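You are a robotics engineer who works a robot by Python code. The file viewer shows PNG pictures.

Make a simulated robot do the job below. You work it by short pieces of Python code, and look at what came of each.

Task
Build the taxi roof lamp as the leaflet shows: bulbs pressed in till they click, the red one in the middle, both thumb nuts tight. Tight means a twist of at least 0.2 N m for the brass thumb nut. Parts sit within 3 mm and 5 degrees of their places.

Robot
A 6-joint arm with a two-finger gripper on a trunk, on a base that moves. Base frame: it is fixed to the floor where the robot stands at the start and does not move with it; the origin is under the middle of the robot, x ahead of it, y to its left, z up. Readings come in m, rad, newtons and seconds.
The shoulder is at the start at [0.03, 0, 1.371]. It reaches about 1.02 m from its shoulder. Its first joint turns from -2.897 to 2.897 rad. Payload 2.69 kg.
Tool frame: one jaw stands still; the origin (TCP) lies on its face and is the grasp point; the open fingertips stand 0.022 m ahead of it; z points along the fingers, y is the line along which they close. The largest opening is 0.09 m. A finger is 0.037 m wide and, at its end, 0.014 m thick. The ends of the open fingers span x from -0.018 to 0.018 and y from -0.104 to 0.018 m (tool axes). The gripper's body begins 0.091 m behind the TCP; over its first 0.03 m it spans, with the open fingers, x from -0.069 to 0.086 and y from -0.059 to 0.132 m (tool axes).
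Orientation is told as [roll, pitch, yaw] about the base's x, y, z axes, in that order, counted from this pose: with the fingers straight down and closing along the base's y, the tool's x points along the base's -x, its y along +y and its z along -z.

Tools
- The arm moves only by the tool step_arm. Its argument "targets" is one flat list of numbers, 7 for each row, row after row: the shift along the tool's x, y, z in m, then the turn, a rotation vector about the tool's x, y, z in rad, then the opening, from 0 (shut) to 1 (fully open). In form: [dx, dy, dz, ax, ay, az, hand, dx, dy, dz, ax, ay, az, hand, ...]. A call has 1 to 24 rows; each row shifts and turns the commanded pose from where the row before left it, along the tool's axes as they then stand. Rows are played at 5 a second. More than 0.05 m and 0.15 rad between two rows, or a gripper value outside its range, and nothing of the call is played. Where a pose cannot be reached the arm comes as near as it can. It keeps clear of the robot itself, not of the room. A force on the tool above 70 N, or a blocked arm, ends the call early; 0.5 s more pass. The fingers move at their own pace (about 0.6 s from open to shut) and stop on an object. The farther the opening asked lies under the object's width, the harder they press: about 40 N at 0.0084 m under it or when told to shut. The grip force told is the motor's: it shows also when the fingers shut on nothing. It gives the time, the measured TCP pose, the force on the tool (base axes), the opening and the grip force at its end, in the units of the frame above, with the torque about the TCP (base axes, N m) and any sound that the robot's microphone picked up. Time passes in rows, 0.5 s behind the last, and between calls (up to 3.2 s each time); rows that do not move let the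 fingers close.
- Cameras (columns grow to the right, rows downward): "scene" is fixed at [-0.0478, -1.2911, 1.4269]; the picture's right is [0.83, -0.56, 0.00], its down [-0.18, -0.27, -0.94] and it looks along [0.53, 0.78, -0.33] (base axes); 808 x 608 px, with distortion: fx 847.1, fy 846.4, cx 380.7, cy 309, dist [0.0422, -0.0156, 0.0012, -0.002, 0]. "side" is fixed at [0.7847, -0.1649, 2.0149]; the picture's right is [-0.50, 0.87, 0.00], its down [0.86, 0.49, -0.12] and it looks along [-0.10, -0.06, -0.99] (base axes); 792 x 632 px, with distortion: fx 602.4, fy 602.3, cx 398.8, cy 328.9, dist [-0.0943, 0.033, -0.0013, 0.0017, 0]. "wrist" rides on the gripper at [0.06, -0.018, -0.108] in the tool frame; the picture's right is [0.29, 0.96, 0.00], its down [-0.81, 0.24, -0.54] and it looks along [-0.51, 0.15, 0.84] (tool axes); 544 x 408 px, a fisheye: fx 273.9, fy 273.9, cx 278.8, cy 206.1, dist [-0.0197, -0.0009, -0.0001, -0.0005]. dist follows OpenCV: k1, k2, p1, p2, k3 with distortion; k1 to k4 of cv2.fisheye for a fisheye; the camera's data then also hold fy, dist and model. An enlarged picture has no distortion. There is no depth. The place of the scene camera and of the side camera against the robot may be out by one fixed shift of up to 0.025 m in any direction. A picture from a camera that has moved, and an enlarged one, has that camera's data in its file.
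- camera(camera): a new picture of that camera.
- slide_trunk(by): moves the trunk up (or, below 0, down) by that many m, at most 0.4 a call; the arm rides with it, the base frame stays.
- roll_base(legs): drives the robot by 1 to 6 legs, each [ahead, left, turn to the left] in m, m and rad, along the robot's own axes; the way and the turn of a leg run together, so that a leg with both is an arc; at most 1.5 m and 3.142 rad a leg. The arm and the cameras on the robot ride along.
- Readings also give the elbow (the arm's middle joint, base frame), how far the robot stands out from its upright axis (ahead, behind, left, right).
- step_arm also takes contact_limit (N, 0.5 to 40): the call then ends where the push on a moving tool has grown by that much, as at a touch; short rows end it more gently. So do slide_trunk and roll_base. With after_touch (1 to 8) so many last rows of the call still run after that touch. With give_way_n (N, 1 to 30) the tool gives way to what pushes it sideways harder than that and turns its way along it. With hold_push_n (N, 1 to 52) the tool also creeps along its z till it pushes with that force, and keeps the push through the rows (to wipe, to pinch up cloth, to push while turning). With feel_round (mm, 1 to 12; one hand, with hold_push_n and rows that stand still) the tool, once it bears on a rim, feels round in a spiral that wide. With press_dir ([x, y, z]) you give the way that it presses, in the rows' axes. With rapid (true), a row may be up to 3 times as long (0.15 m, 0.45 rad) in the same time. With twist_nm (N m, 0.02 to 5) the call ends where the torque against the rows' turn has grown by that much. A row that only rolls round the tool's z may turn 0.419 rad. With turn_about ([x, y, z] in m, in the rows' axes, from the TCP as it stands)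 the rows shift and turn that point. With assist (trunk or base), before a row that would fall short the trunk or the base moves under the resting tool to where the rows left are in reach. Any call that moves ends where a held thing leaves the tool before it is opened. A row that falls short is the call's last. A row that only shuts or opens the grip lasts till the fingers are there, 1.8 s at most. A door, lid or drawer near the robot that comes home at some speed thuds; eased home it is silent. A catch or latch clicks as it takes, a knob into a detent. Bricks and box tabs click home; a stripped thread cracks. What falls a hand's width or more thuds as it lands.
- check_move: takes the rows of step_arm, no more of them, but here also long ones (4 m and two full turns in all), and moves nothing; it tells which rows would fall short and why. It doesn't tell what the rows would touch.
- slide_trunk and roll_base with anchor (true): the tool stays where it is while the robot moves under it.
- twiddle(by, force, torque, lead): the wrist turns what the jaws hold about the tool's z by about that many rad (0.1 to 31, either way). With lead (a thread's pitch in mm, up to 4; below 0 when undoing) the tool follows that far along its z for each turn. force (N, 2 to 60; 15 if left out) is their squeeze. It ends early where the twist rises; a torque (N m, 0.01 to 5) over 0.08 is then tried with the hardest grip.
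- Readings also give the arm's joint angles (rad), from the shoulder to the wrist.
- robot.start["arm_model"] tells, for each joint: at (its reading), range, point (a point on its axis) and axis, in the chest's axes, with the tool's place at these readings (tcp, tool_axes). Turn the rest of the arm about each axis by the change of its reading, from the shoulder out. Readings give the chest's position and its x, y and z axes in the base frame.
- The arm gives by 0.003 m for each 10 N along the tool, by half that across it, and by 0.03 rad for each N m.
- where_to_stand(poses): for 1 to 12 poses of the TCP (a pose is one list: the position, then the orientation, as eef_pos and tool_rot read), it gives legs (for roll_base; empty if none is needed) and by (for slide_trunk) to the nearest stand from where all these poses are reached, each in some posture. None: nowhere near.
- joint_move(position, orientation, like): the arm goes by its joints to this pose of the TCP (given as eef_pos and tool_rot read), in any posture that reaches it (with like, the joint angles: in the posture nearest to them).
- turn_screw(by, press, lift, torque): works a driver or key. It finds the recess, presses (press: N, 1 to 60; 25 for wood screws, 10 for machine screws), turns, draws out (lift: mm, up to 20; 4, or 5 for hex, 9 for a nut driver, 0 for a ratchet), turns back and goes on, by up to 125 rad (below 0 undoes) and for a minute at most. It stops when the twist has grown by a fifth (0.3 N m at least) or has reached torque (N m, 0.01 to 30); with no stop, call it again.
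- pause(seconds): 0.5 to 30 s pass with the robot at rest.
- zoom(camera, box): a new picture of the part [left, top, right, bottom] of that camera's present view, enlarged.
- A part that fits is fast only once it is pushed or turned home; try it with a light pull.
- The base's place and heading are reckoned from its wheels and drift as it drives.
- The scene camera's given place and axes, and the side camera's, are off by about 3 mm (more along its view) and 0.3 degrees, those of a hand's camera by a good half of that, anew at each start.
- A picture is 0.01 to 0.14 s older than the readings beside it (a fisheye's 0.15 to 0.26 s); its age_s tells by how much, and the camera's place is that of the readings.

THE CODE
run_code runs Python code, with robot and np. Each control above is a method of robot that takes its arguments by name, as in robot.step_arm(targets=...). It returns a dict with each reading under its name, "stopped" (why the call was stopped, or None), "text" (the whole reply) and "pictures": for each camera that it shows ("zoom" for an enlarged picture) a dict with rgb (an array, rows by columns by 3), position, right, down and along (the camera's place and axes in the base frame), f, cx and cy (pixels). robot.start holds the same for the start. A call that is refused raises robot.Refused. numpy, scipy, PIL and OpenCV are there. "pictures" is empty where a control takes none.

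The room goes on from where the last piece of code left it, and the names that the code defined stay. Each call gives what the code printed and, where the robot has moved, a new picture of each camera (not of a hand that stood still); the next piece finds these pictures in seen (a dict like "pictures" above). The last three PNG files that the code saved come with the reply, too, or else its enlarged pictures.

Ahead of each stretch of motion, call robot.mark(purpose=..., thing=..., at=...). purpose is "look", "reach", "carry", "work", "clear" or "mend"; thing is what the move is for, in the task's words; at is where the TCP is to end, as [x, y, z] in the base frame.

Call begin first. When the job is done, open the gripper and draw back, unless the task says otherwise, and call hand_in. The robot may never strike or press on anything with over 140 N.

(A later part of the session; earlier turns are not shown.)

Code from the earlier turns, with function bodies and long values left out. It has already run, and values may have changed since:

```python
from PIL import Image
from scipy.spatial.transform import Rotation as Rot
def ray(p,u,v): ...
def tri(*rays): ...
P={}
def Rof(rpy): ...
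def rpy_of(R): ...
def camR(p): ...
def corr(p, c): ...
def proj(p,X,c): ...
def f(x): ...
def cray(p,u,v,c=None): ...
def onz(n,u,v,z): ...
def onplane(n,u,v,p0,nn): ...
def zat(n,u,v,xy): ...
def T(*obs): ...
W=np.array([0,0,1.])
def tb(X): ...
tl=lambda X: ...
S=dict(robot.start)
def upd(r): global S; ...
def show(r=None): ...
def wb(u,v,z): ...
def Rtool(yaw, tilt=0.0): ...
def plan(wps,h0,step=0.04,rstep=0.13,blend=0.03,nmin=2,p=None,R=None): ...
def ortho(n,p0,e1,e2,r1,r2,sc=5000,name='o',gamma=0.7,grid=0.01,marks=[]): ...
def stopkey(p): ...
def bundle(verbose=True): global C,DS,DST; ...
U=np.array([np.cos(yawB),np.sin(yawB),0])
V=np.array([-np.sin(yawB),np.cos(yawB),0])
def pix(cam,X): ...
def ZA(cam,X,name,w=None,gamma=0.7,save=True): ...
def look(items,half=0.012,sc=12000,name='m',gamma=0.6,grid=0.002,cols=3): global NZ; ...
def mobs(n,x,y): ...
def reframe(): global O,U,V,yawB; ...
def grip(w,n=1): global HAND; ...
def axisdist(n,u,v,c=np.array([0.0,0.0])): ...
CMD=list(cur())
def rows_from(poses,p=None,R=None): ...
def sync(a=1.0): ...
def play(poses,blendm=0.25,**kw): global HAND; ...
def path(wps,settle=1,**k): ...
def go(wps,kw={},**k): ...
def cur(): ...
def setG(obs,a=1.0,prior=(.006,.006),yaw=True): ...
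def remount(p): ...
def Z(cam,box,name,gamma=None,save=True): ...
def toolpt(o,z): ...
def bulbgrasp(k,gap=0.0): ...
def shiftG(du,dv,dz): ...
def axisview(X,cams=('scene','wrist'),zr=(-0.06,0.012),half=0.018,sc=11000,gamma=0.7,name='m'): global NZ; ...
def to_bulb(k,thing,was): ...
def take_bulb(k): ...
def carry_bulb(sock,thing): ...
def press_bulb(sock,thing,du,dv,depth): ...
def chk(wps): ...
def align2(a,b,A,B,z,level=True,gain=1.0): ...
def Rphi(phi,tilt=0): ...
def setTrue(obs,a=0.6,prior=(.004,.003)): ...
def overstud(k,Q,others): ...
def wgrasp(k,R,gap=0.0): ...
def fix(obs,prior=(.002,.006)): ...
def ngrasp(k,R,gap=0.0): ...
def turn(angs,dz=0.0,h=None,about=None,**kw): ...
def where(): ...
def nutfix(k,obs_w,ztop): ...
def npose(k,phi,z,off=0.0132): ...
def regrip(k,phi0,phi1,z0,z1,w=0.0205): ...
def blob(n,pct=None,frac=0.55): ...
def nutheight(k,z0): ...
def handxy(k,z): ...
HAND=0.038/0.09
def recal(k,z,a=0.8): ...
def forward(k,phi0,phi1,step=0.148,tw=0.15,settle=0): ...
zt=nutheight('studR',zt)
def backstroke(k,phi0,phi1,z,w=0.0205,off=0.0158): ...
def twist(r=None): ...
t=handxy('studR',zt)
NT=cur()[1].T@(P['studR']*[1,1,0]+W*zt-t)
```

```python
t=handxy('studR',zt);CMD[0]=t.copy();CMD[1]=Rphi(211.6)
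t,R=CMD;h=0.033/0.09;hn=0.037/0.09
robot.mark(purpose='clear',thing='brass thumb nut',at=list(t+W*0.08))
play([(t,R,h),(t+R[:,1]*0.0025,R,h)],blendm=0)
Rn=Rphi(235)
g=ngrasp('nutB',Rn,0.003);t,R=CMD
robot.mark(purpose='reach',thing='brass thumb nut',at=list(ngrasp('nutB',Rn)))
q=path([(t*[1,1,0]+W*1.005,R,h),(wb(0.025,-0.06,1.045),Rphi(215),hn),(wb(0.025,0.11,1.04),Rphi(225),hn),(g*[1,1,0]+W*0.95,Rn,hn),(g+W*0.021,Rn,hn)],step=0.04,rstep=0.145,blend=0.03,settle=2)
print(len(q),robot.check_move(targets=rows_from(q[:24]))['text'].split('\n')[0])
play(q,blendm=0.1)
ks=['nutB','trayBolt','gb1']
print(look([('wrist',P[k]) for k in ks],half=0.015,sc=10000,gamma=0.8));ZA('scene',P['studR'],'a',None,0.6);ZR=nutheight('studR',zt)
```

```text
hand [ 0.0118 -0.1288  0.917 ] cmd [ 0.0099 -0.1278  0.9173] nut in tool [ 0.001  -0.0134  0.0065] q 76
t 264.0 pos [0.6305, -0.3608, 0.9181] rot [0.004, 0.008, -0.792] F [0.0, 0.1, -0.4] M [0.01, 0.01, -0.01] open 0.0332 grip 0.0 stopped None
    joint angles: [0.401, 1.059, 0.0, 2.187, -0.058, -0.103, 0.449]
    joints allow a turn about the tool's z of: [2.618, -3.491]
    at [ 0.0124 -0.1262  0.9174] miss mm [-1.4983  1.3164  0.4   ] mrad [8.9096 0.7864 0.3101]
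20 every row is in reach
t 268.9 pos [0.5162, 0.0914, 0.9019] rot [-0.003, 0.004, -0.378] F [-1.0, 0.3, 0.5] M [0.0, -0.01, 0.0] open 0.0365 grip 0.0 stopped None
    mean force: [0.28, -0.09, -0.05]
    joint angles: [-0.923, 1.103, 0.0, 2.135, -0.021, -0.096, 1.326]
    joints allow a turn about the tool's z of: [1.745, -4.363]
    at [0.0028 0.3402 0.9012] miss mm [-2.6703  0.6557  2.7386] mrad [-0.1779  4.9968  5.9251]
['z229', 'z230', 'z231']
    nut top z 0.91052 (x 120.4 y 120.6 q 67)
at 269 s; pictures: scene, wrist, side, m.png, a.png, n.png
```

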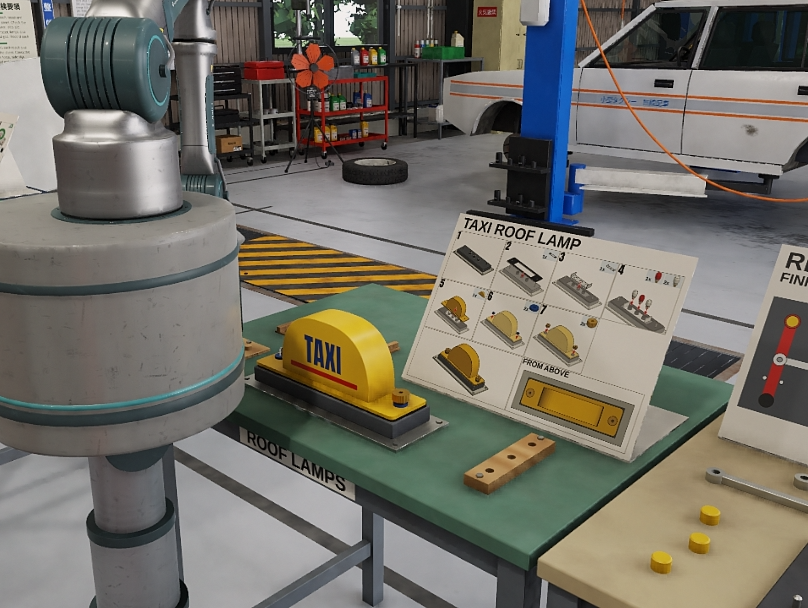

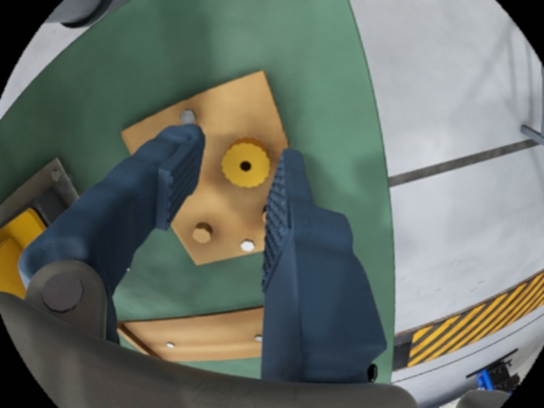

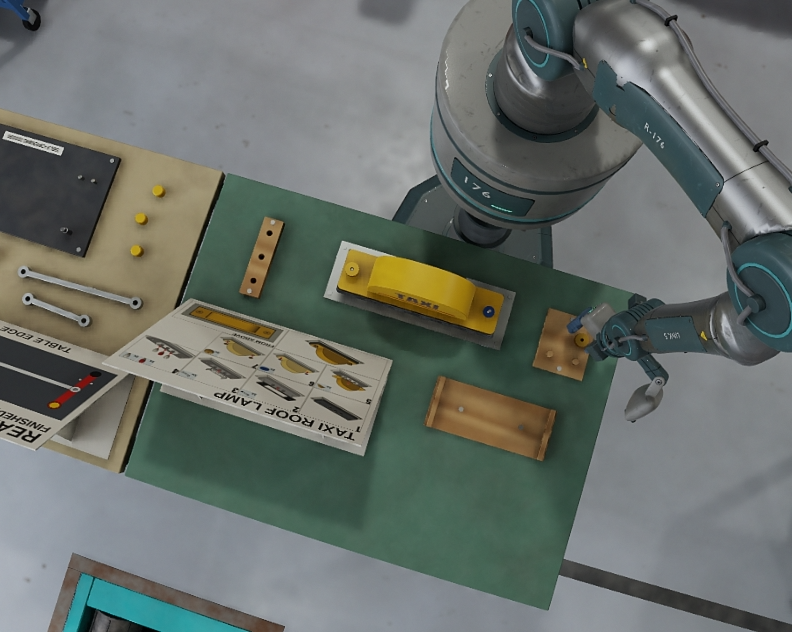

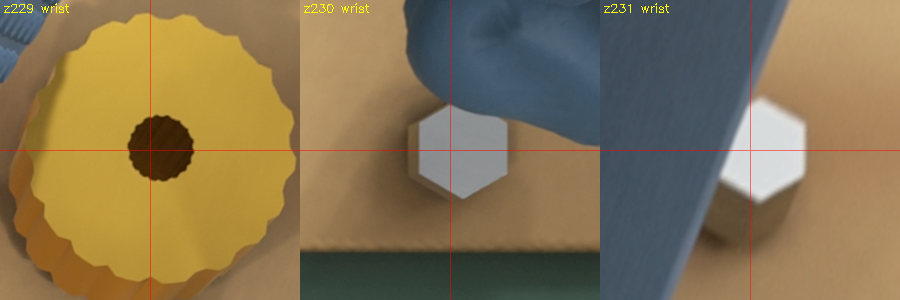

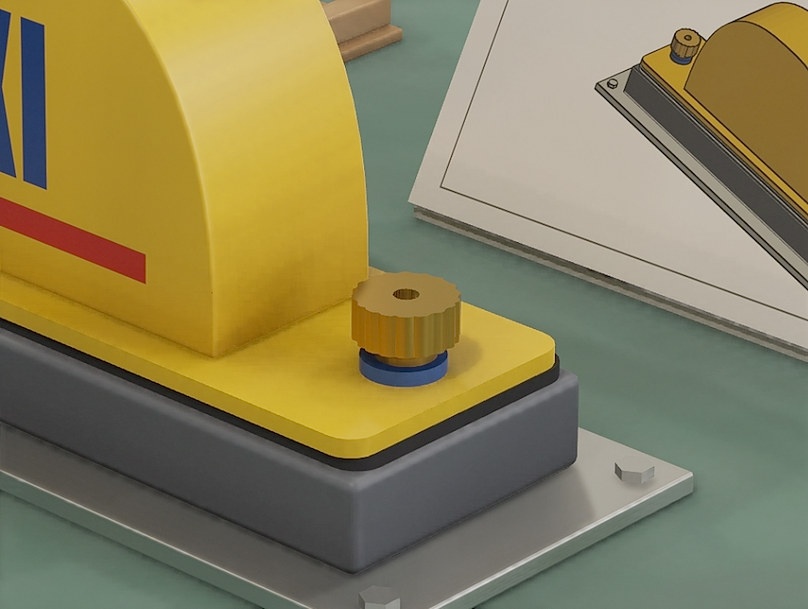

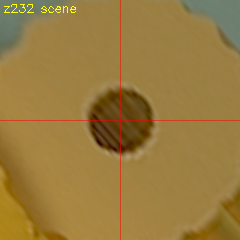

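```python
obs=[(P[k],mobs(*o)) for k,o in zip(ks,[('z229',161,148),('z230',463,147.5),('z231',760,149)])]
t,R=setTrue(obs)
CMD[1]=Rot.from_rotvec(0.6*Rot.from_matrix(R@CMD[1].T).as_rotvec()).as_matrix()@CMD[1]
g=ngrasp('nutB',Rn,0.0003)
go([(ngrasp('nutB',Rn,0.002)+W*0.006,Rn,HAND),(g,Rn,HAND)],step=0.008,blend=0.003,settle=0,kw=dict(contact_limit=4,blendm=0))
if abs(cur()[0][2]-g[2])<0.0025: grip(0.0205,1)
print(look([('wrist',P[k]) for k in ['nutB','trayBolt','gb2']],half=0.015,sc=10000,gamma=0.8))
ZA('wrist',P['nutB'],'b',130,0.6);
```

```text
fix dt(uvz) mm [-0.214   1.1311 -0.0285] dr mrad [ 0.4666 -0.6398 -0.6445] cost 0.3
true [0.0026 0.3413 0.9012] cmd [0.0052 0.3396 0.8988]
t 270.9 pos [0.5175, 0.0876, 0.8787] rot [0.003, 0.003, -0.387] F [-1.8, 0.3, 1.3] M [-0.01, 0.01, -0.03] open 0.0365 grip 0.1 stopped stopped in row 5: the force on the tool changed by as much as was asked; the commanded pose now lies on the row's line, as far along as the tool got
    joint angles: [-0.911, 1.164, 0.0, 2.103, -0.021, -0.129, 1.323]
    joints allow a turn about the tool's z of: [1.745, -4.363]
    stopped in row 5: the force on the tool changed by as much as was asked; the commanded pose now lies on the row's line, as far along as the tool got
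    at [0.0031 0.3368 0.878 ] miss mm [-0.8384 -0.449   0.5215] mrad [ 4.1793  0.7303 -3.0854]
t 271.8 pos [0.5173, 0.0877, 0.8787] rot [0.0, 0.003, -0.388] F [0.7, 0.7, 1.7] M [0.02, -0.08, 0.01] open 0.0258 grip 23.7 stopped None
    mean force: [-0.5, 0.06, 1.17]
    joint angles: [-0.913, 1.164, 0.0, 2.1, -0.019, -0.124, 1.323]
    joints allow a turn about the tool's z of: [1.745, -4.363]
['z233', 'z234', 'z235']
at 272 s; pictures: scene, wrist, side, m.png, b.png
```

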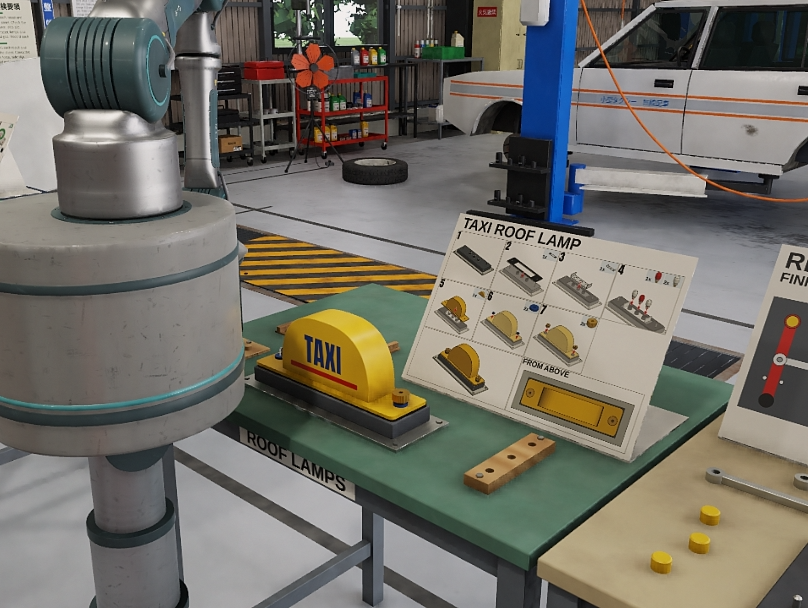

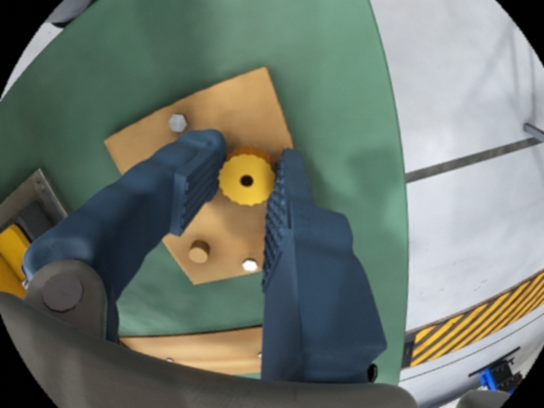

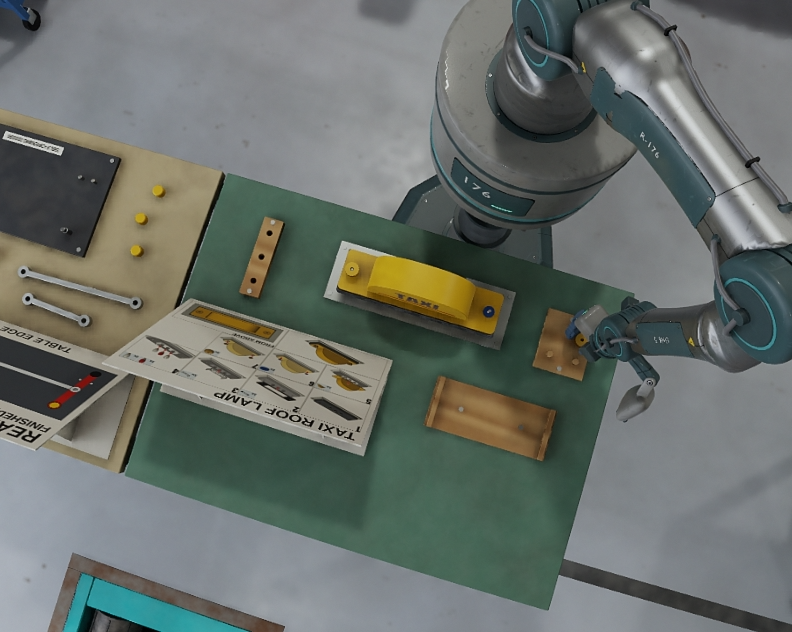

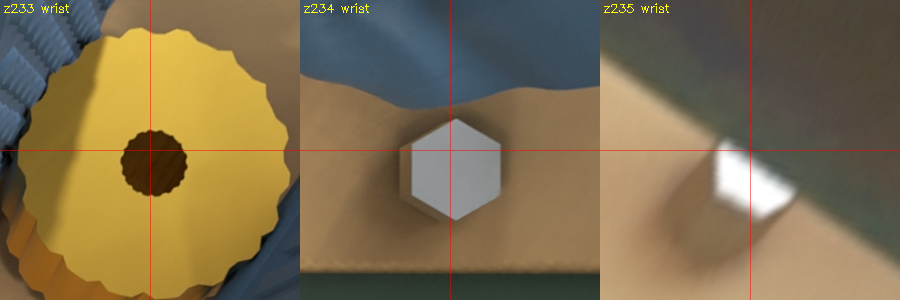

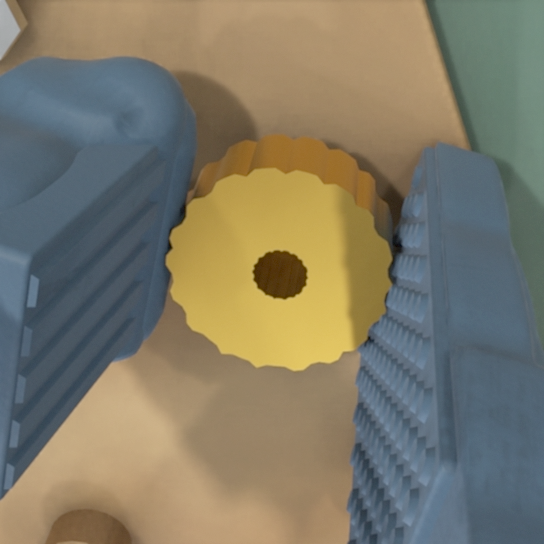

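```python
t0,_=cur()
NT=toolpt(mobs('z233',154,163),t0[2]-0.0059);print(NT);NB=NT+[0,0,0.0162]
d=P['trayBolt']-onz(*mobs('z234',456,169.5),P['trayBolt'][2]+0.0009);print(d@U,d@V,d[2])
CMD[0]=t0+d-W*0.0003
t,R=CMD;R1=Rphi(212)
tg=P['studL']+W*0.003-R1@NB
robot.mark(purpose='carry',thing='brass thumb nut',at=list(tg-W*0.012))
q=path([(t*[1,1,0]+W*0.94,R,HAND),(tg*[1,1,0]+W*0.96,R1,HAND),(tg,R1,HAND)],step=0.03,rstep=0.145,blend=0.025,settle=2)
print(len(q),robot.check_move(targets=rows_from(q+[(*npose('studL',p,0.917),HAND) for p in (212,180,150,130,112)]))['text'].split('\n')[0])
play(q,blendm=0.1)
overstud('studL',NT,['plBL','plFL','gb2','trayBolt'])
axisview(P['studL'],zr=(-0.035,0.025),name='n')
```

```text
[ 0.0006 -0.0141  0.0059]
0.0020511081998885166 0.00019441551598426194 -0.0009000000000000119
14 every row is in reach
t 274.6 pos [0.5685, -0.1016, 0.9327] rot [-0.001, -0.003, -0.785] F [0.1, 0.1, -1.1] M [0.01, -0.01, -0.03] open 0.0258 grip 24.1 stopped None
    mean force: [0.02, -0.02, -0.82]
    joint angles: [-0.387, 1.035, 0.0, 2.384, 0.005, -0.279, 1.169]
    joints allow a turn about the tool's z of: [1.745, -4.189]
    at [0.0102 0.141  0.932 ] miss mm [-1.9671 -1.3171 -0.3724] mrad [-3.0739 -0.7422  0.3433]
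['z236', 'z237', 'z238', 'z239', 'z240', 'z241']
[469.6832 281.1852] [-0.0021  0.1341  0.9261]
{'scene': (np.float64(0.7687360504167369), np.float64(-0.6395661692035283)), 'wrist': (np.float64(-0.801337435549853), np.float64(-0.5982125996553276))}
at 275 s; pictures: scene, wrist, side, m.png, a.png, n.png
```

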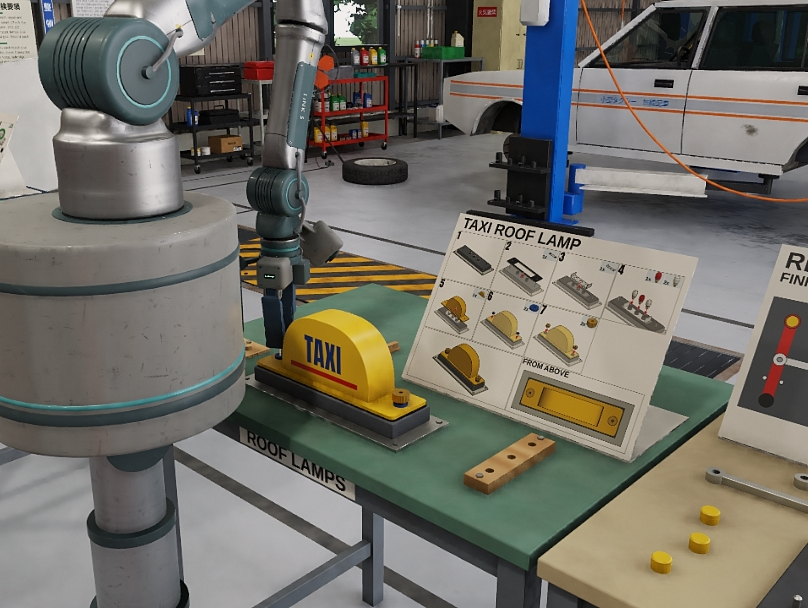

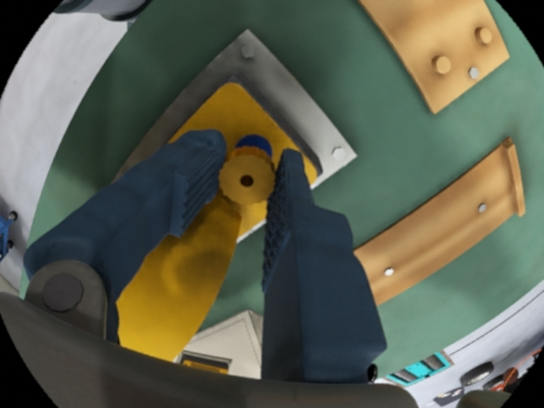

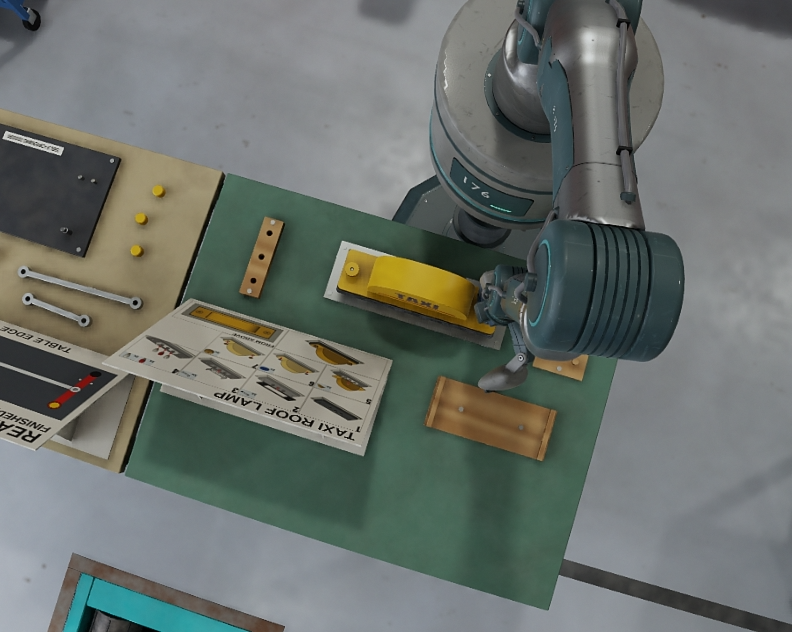

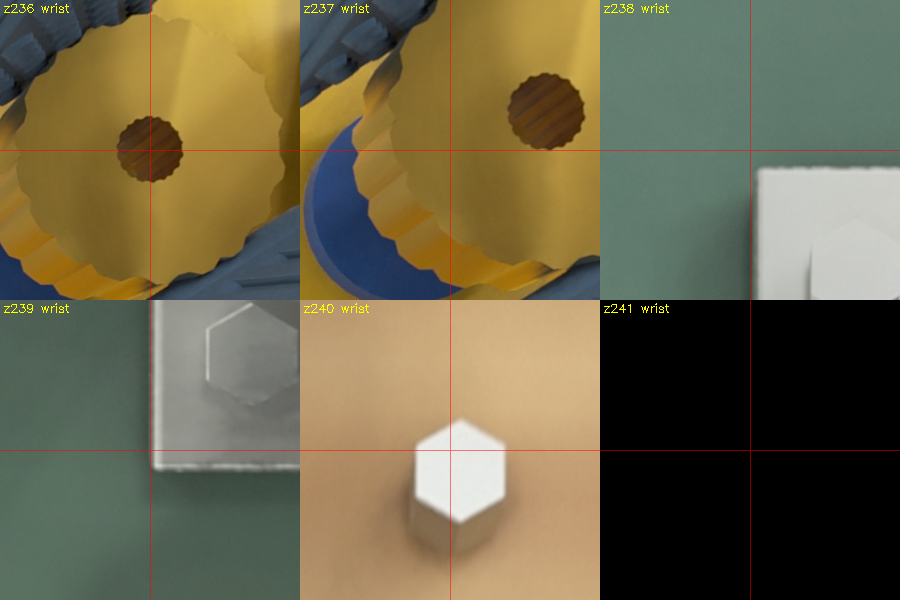

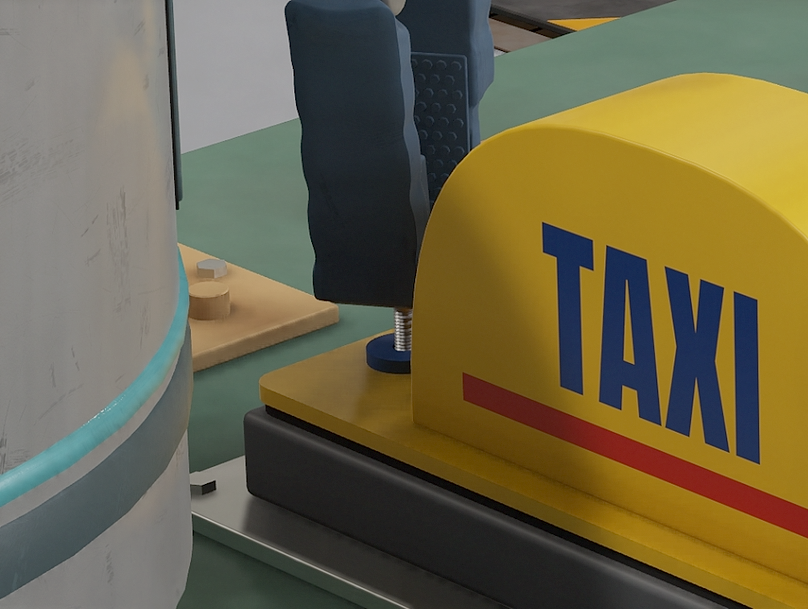

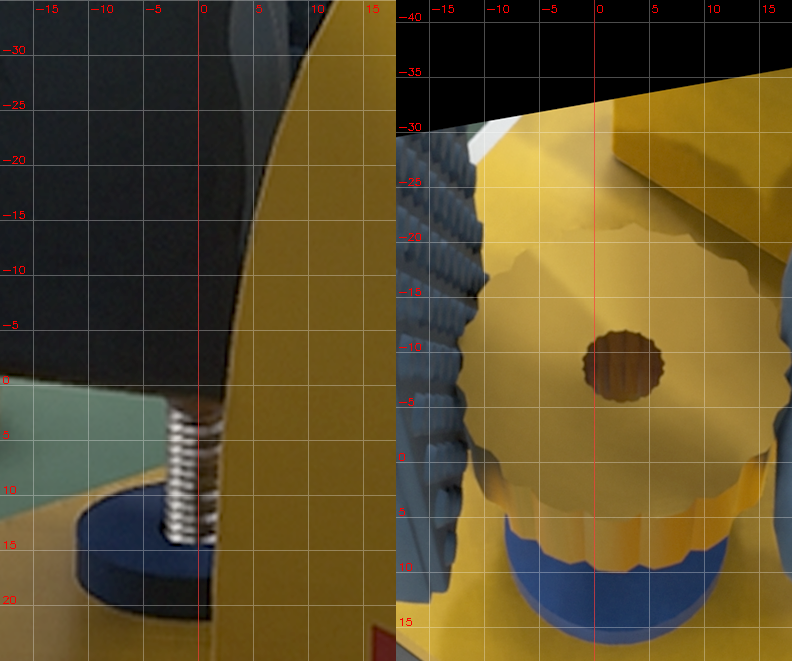

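```python
import inspect
obs=[(P['plBL'],mobs('z238',758,168)),(P['plFL'],mobs('z239',154,468)),(P['gb2'],mobs('z240',460.5,470.5))]
t,R=setTrue(obs); e=t+R@NB-P['studL']
print(e, tb(t+R@NB), tb(P['studL']))
print(CMD[0], cur()[0], HAND*0.09)
```

```text
fix dt(uvz) mm [1.8651 0.6398 0.0245] dr mrad [-0.0629 -0.3572  2.297 ] cost 0.5
true [0.012  0.1417 0.932 ] cmd [0.012  0.1422 0.9324]
[ 0.0001 -0.0008  0.0027] [-0.0001  0.1346  0.91  ] [-0.0001  0.1354  0.9073]
[ 0.566  -0.0998  0.932 ] [ 0.5653 -0.1002  0.932 ] 0.0205
at 275 s; pictures: none, as the robot has not moved
```

```python
p0=CMD[0]-e*[.9,.9,0]; Rr=CMD[1].copy()
robot.mark(purpose='carry',thing='brass thumb nut',at=[float(x) for x in p0-W*0.0118])
q=[(p0-W*0.0007,Rr,HAND)]+[(p0-W*d,Rr,HAND) for d in [0.002,0.003,0.004,0.005,0.0065,0.008,0.0095,0.0105,0.0112,0.0118,0.0123]]
r=play(q,blendm=0,contact_limit=3)
print(r['text'])
print('nut top z', (cur()[0]+cur()[1]@NT)[2], (CMD[0]+CMD[1]@NT)[2])
```

```text
t 277.6 pos [0.5698, -0.0996, 0.9214] rot [-0.001, -0.001, -0.785] F [-2.1, 0.2, -0.8] M [0.09, -0.02, 0.0] open 0.0258 grip 23.2 stopped stopped in row 12: the force on the tool changed by as much as was asked; the commanded pose now lies on the row's line, as far along as the tool got
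    joint angles: [-0.389, 1.068, 0.0, 2.363, 0.002, -0.293, 1.176]
    joints allow a turn about the tool's z of: [1.745, -4.189]
    stopped in row 12: the force on the tool changed by as much as was asked; the commanded pose now lies on the row's line, as far along as the tool got
    at [0.013  0.1431 0.9207] miss mm [0.9174 0.6993 0.9902] mrad [-1.0706  0.3921  0.3099]
clock: 277.6
eef_pos: [0.5698, -0.0996, 0.9214]
tool_rot: [-0.001, -0.001, -0.785]
ft_force: [-2.1, 0.2, -0.8]
torque: [0.09, -0.02, 0.0]
opening: 0.0258
grip_force: 23.2
joint angles: [-0.389, 1.068, 0.0, 2.363, 0.002, -0.293, 1.176]
elbow: [0.6299, -0.0749, 1.531]
joints allow a turn about the tool's z of: [1.745, -4.189]
trunk travel left (down, up): [-0.439, 0.101]
robot x, y, heading: [0.252, -0.2154, 0.005]
stands out: [0.472, 0.27, 0.27, 0.27]
chest position: [0.2573, -0.2154, 1.3694]
chest axes: [[1.0, 0.0028, -0.0026], [-0.0028, 1.0, -0.001], [0.0026, 0.001, 1.0]]
stopped in row 12: the force on the tool changed by as much as was asked; the commanded pose now lies on the row's line, as far along as the tool got
nut top z 0.9148514083453803 0.9148514083453803
at 278 s; pictures: scene, wrist, side
```

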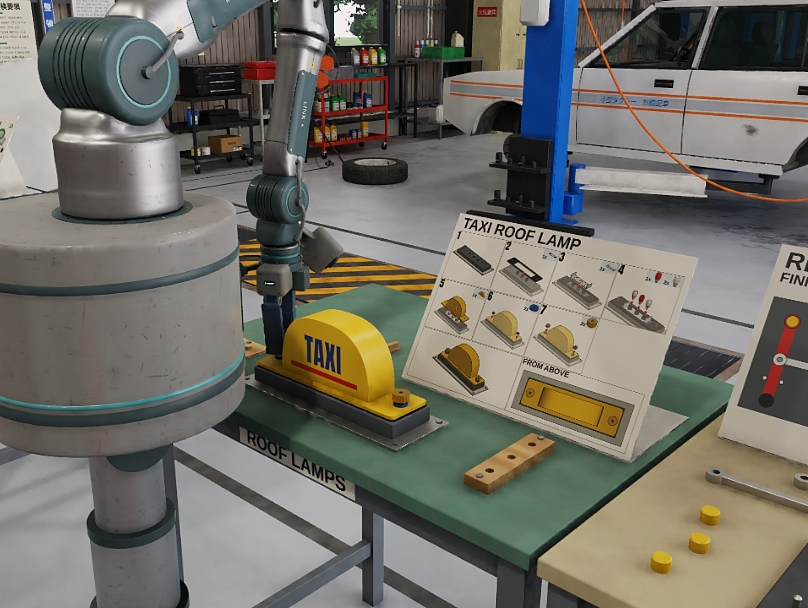

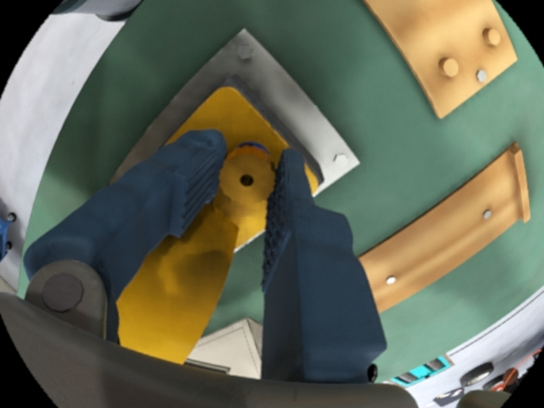

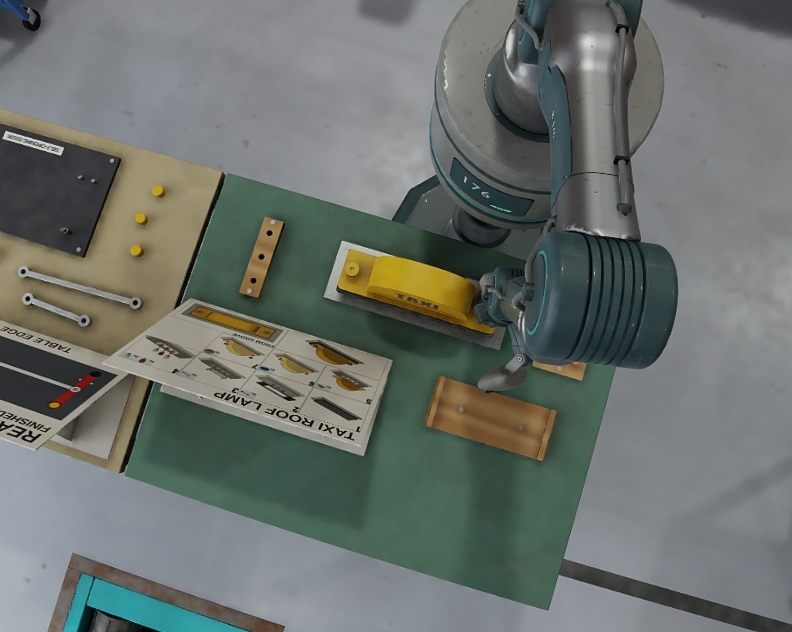

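```python
t=handxy('studL',0.9148)
ZA('scene',P['studL'],'s',0.06) if False else None
ns=look([('wrist',P['plBL']),('wrist',P['plFL']),('wrist',P['gb2']),('scene',P['studL']*[1,1,0]+W*0.9148)],half=0.015,sc=10000,gamma=0.7)
print(ns)
```

```text
hand [0.0121 0.1423 0.9207] cmd [0.013  0.1431 0.9207] nut in tool [ 0.0007 -0.014   0.006 ] q 53
['z245', 'z246', 'z247', 'z248']
at 278 s; pictures: m.png
```

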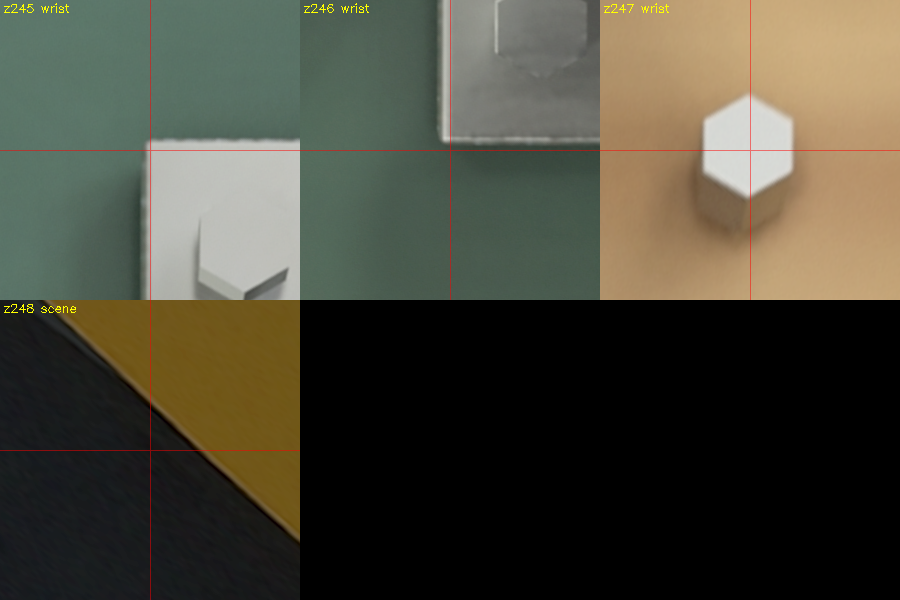

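```python
recal('studL',0.9148,1.0)
robot.mark(purpose='work',thing='brass thumb nut',at=[float(x) for x in npose('studL',114,0.9200,0.014)[0]])
r=turn([0,0,0.08]+[0.148]*11,hold_push_n=4,twist_nm=0.2)
print(r['text']);twist()
ZA('scene',P['studL'],'s',w=100,gamma=0.6)
```

```text
hand [0.0121 0.1423 0.9207] cmd [0.013  0.1431 0.9207] nut in tool [ 0.0007 -0.014   0.006 ] q 53
t 280.9 pos [0.5669, -0.1191, 0.9202] rot [-0.003, 0.005, -2.493] F [-2.3, 7.0, 3.3] M [0.06, 0.01, -0.04] open 0.0258 grip 23.8 stopped None
    joint angles: [-0.326, 1.075, 0.0, 2.386, -0.01, -0.326, 2.831]
    joints allow a turn about the tool's z of: [0.175, -5.76]
    phi 114.2 nut axis by reading [0.0006 0.1378 0.9137] tilt 0.0033342540576080113 0.004783543618413863
clock: 280.9
eef_pos: [0.5669, -0.1191, 0.9202]
tool_rot: [-0.003, 0.005, -2.493]
ft_force: [-2.3, 7.0, 3.3]
torque: [0.06, 0.01, -0.04]
opening: 0.0258
grip_force: 23.8
joint angles: [-0.326, 1.075, 0.0, 2.386, -0.01, -0.326, 2.831]
elbow: [0.6391, -0.0978, 1.5289]
joints allow a turn about the tool's z of: [0.175, -5.76]
trunk travel left (down, up): [-0.439, 0.101]
robot x, y, heading: [0.252, -0.2153, 0.005]
stands out: [0.469, 0.27, 0.27, 0.27]
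chest position: [0.2571, -0.215, 1.3702]
chest axes: [[1.0, 0.0029, -0.0025], [-0.0029, 1.0, -0.0017], [0.0025, 0.0017, 1.0]]
    twist about nut -0.011
at 281 s; pictures: scene, wrist, side, m.png, s.png
```

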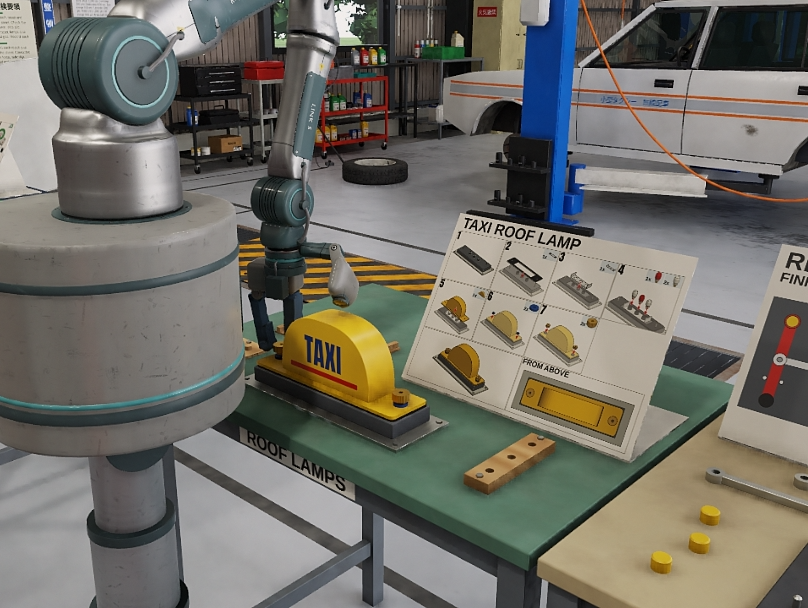

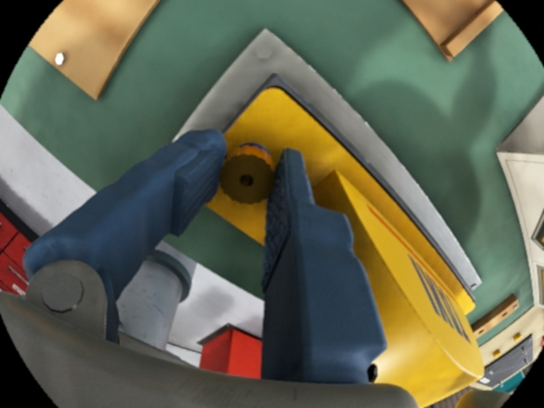

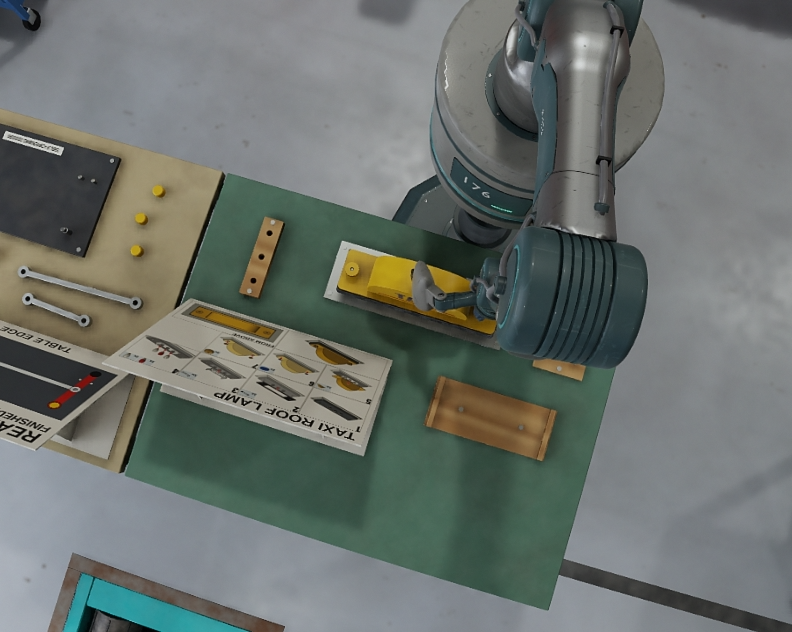

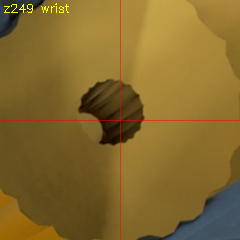

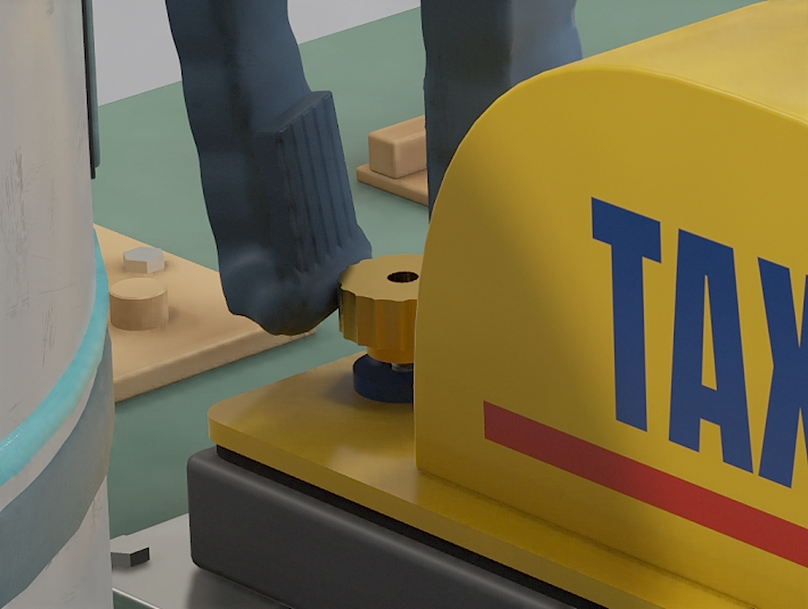

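```python
zt=nutheight('studL',0.9144)
Image.open('n.png').resize((480,480)).save('n2.png')
t=handxy('studL',zt)
print(tb(npose('studL',114.1,0.92,0.014)[0]))
```

```text
nut top z 0.91411 (x 125.5 y 124.9 q 104)
    hand [0.0055 0.1223 0.9195] cmd [0.0054 0.1221 0.9195] nut in tool [ 0.0002 -0.0143  0.0055] q 16
[0.0056 0.1226 0.92  ]
at 281 s; pictures: n.png, n2.png, m.png
```

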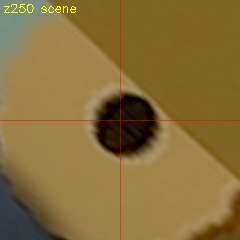

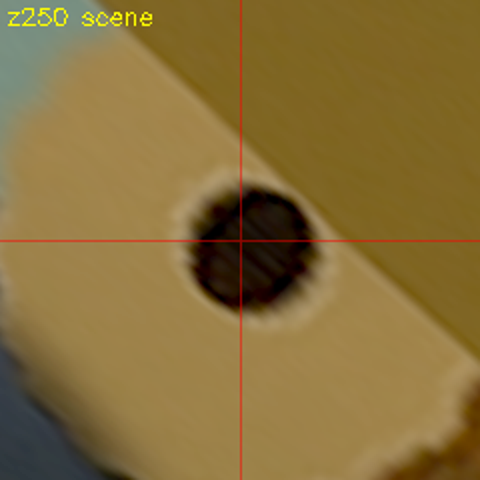

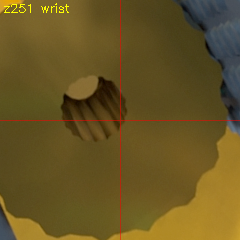

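```python
recal('studL',zt,0.5)
robot.mark(purpose='work',thing='brass thumb nut',at=[float(x) for x in npose('studL',112,zt+0.0047,0.014)[0]])
ph=114.1
for i in range(2):
    r=backstroke('studL',ph,212,zt+0.0052)
    if r['stopped']: break
    recal('studL',zt,0.35)
    r=forward('studL',212,112); ph=112
    zt_m=nutheight('studL',zt-0.000278); zt=zt-0.000278
    if r['stopped'] or abs(zt_m-zt)>0.0004: break
print(zt,zt_m)
ZA('scene',P['studL'],'s',w=100,gamma=0.6)
```

```text
hand [0.0055 0.1223 0.9195] cmd [0.0054 0.1221 0.9195] nut in tool [ 0.0002 -0.0143  0.0055] q 15
t 285.9 pos [0.5675, -0.0983, 0.9192] rot [0.002, -0.001, -0.777] F [0.9, 2.6, 0.6] M [0.05, -0.04, 0.03] open 0.0253 grip 20.0 stopped None
    joint angles: [-0.394, 1.075, 0.0, 2.365, 0.003, -0.302, 1.169]
    joints allow a turn about the tool's z of: [1.745, -4.189]
    at [0.0111 0.1449 0.9185] miss mm [-0.2867  2.3042 -0.7742] mrad [ 0.2211 -2.2251  8.3458]
    hand [0.0111 0.1433 0.9185] cmd [0.0114 0.1425 0.9193] nut in tool [-0.0006 -0.0137  0.0044] q 62
t 288.7 pos [0.5668, -0.1194, 0.9183] rot [-0.001, 0.004, -2.53] F [0.6, 8.8, -0.7] M [0.04, -0.04, -0.05] open 0.0246 grip 16.6 stopped None
    joint angles: [-0.328, 1.08, 0.0, 2.386, -0.009, -0.333, 2.869]
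    joints allow a turn about the tool's z of: [0.175, -5.76]
    at [0.0056 0.1244 0.9176] miss mm [ 0.6003  1.7591 -0.8239] mrad [ 2.4267 -3.3333  0.6761]
    twist about nut 0.026
    nut top z 0.91385 (x 119.3 y 120.4 q 107)
t 293.9 pos [0.5674, -0.0973, 0.9192] rot [0.001, -0.001, -0.78] F [1.8, 2.2, 1.2] M [0.04, -0.07, 0.0] open 0.0252 grip 19.7 stopped None
    joint angles: [-0.393, 1.073, 0.0, 2.367, 0.002, -0.305, 1.175]
    joints allow a turn about the tool's z of: [1.745, -4.189]
    at [0.0112 0.1458 0.9185] miss mm [-0.1591  3.3011 -0.4962] mrad [-0.3144 -1.3788  5.3453]
    hand [0.0114 0.1429 0.9185] cmd [0.0114 0.1425 0.919 ] nut in tool [-0.0002 -0.0137  0.0047] q 58
t 296.6 pos [0.5675, -0.1174, 0.9189] rot [-0.001, 0.008, -2.527] F [1.3, 10.9, -0.3] M [0.16, -0.05, -0.07] open 0.0243 grip 16.6 stopped None
    joint angles: [-0.328, 1.079, 0.0, 2.386, -0.009, -0.335, 2.868]
    joints allow a turn about the tool's z of: [0.175, -5.76]
    at [0.0068 0.1262 0.9182] miss mm [ 1.7511  3.504  -0.0047] mrad [ 3.937  -7.0356  3.678 ]
    twist about nut 0.030
    nut top z 0.91359 (x 118.4 y 120.5 q 108)
0.9135579780391219 0.9135947852232871
at 297 s; pictures: scene, wrist, side, m.png, n.png, s.png
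```

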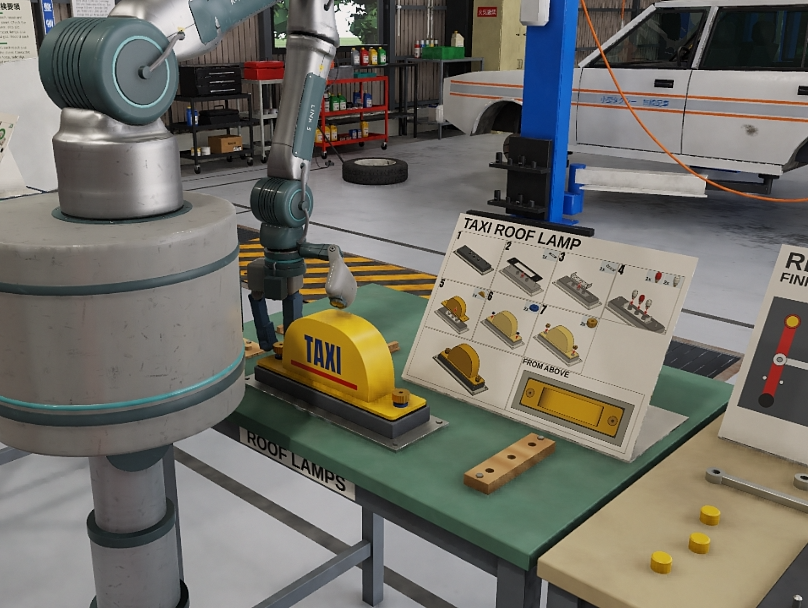

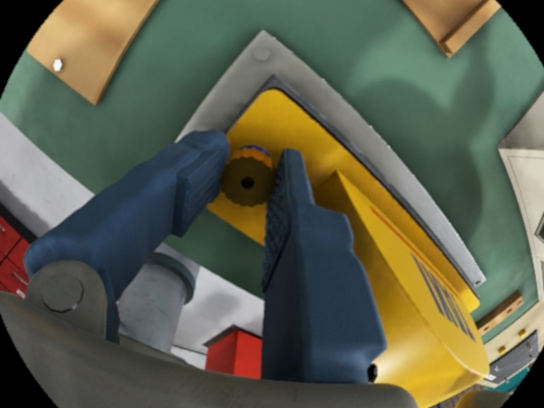

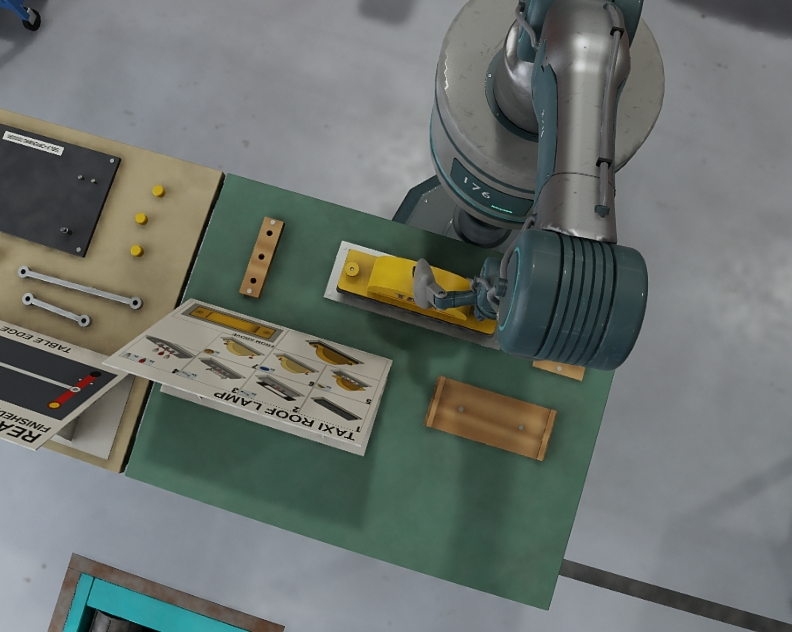

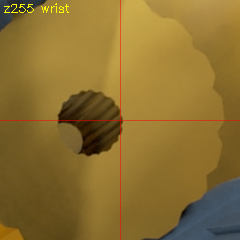

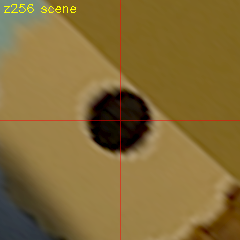

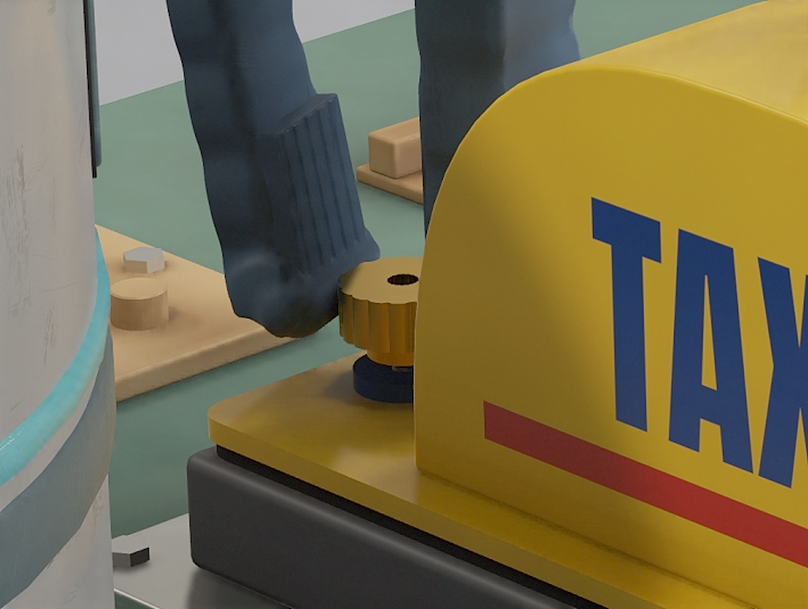

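```python
t=handxy('studL',zt)
Image.open('m.png').resize((480,480)).save('n2.png')
print(S['text'])
Z('wrist',[240,110,400,270],'w1',0.6)
ZA('side',P['studL']-V*0.03,'s1',w=110,gamma=0.6)
```

```text
hand [0.006  0.123  0.9182] cmd [0.005  0.1227 0.9182] nut in tool [-0.001  -0.0138  0.0047] q 15
clock: 296.6
eef_pos: [0.5675, -0.1174, 0.9189]
tool_rot: [-0.001, 0.008, -2.527]
ft_force: [1.3, 10.9, -0.3]
torque: [0.16, -0.05, -0.07]
opening: 0.0243
grip_force: 16.6
joint angles: [-0.328, 1.079, 0.0, 2.386, -0.009, -0.335, 2.868]
elbow: [0.6395, -0.0944, 1.5255]
joints allow a turn about the tool's z of: [0.175, -5.76]
trunk travel left (down, up): [-0.439, 0.101]
robot x, y, heading: [0.252, -0.2153, 0.005]
stands out: [0.47, 0.27, 0.27, 0.27]
chest position: [0.2574, -0.213, 1.3695]
chest axes: [[1.0, 0.0029, -0.0029], [-0.0029, 1.0, -0.002], [0.0029, 0.0021, 1.0]]
at 297 s; pictures: n2.png, w1.png, s1.png
```

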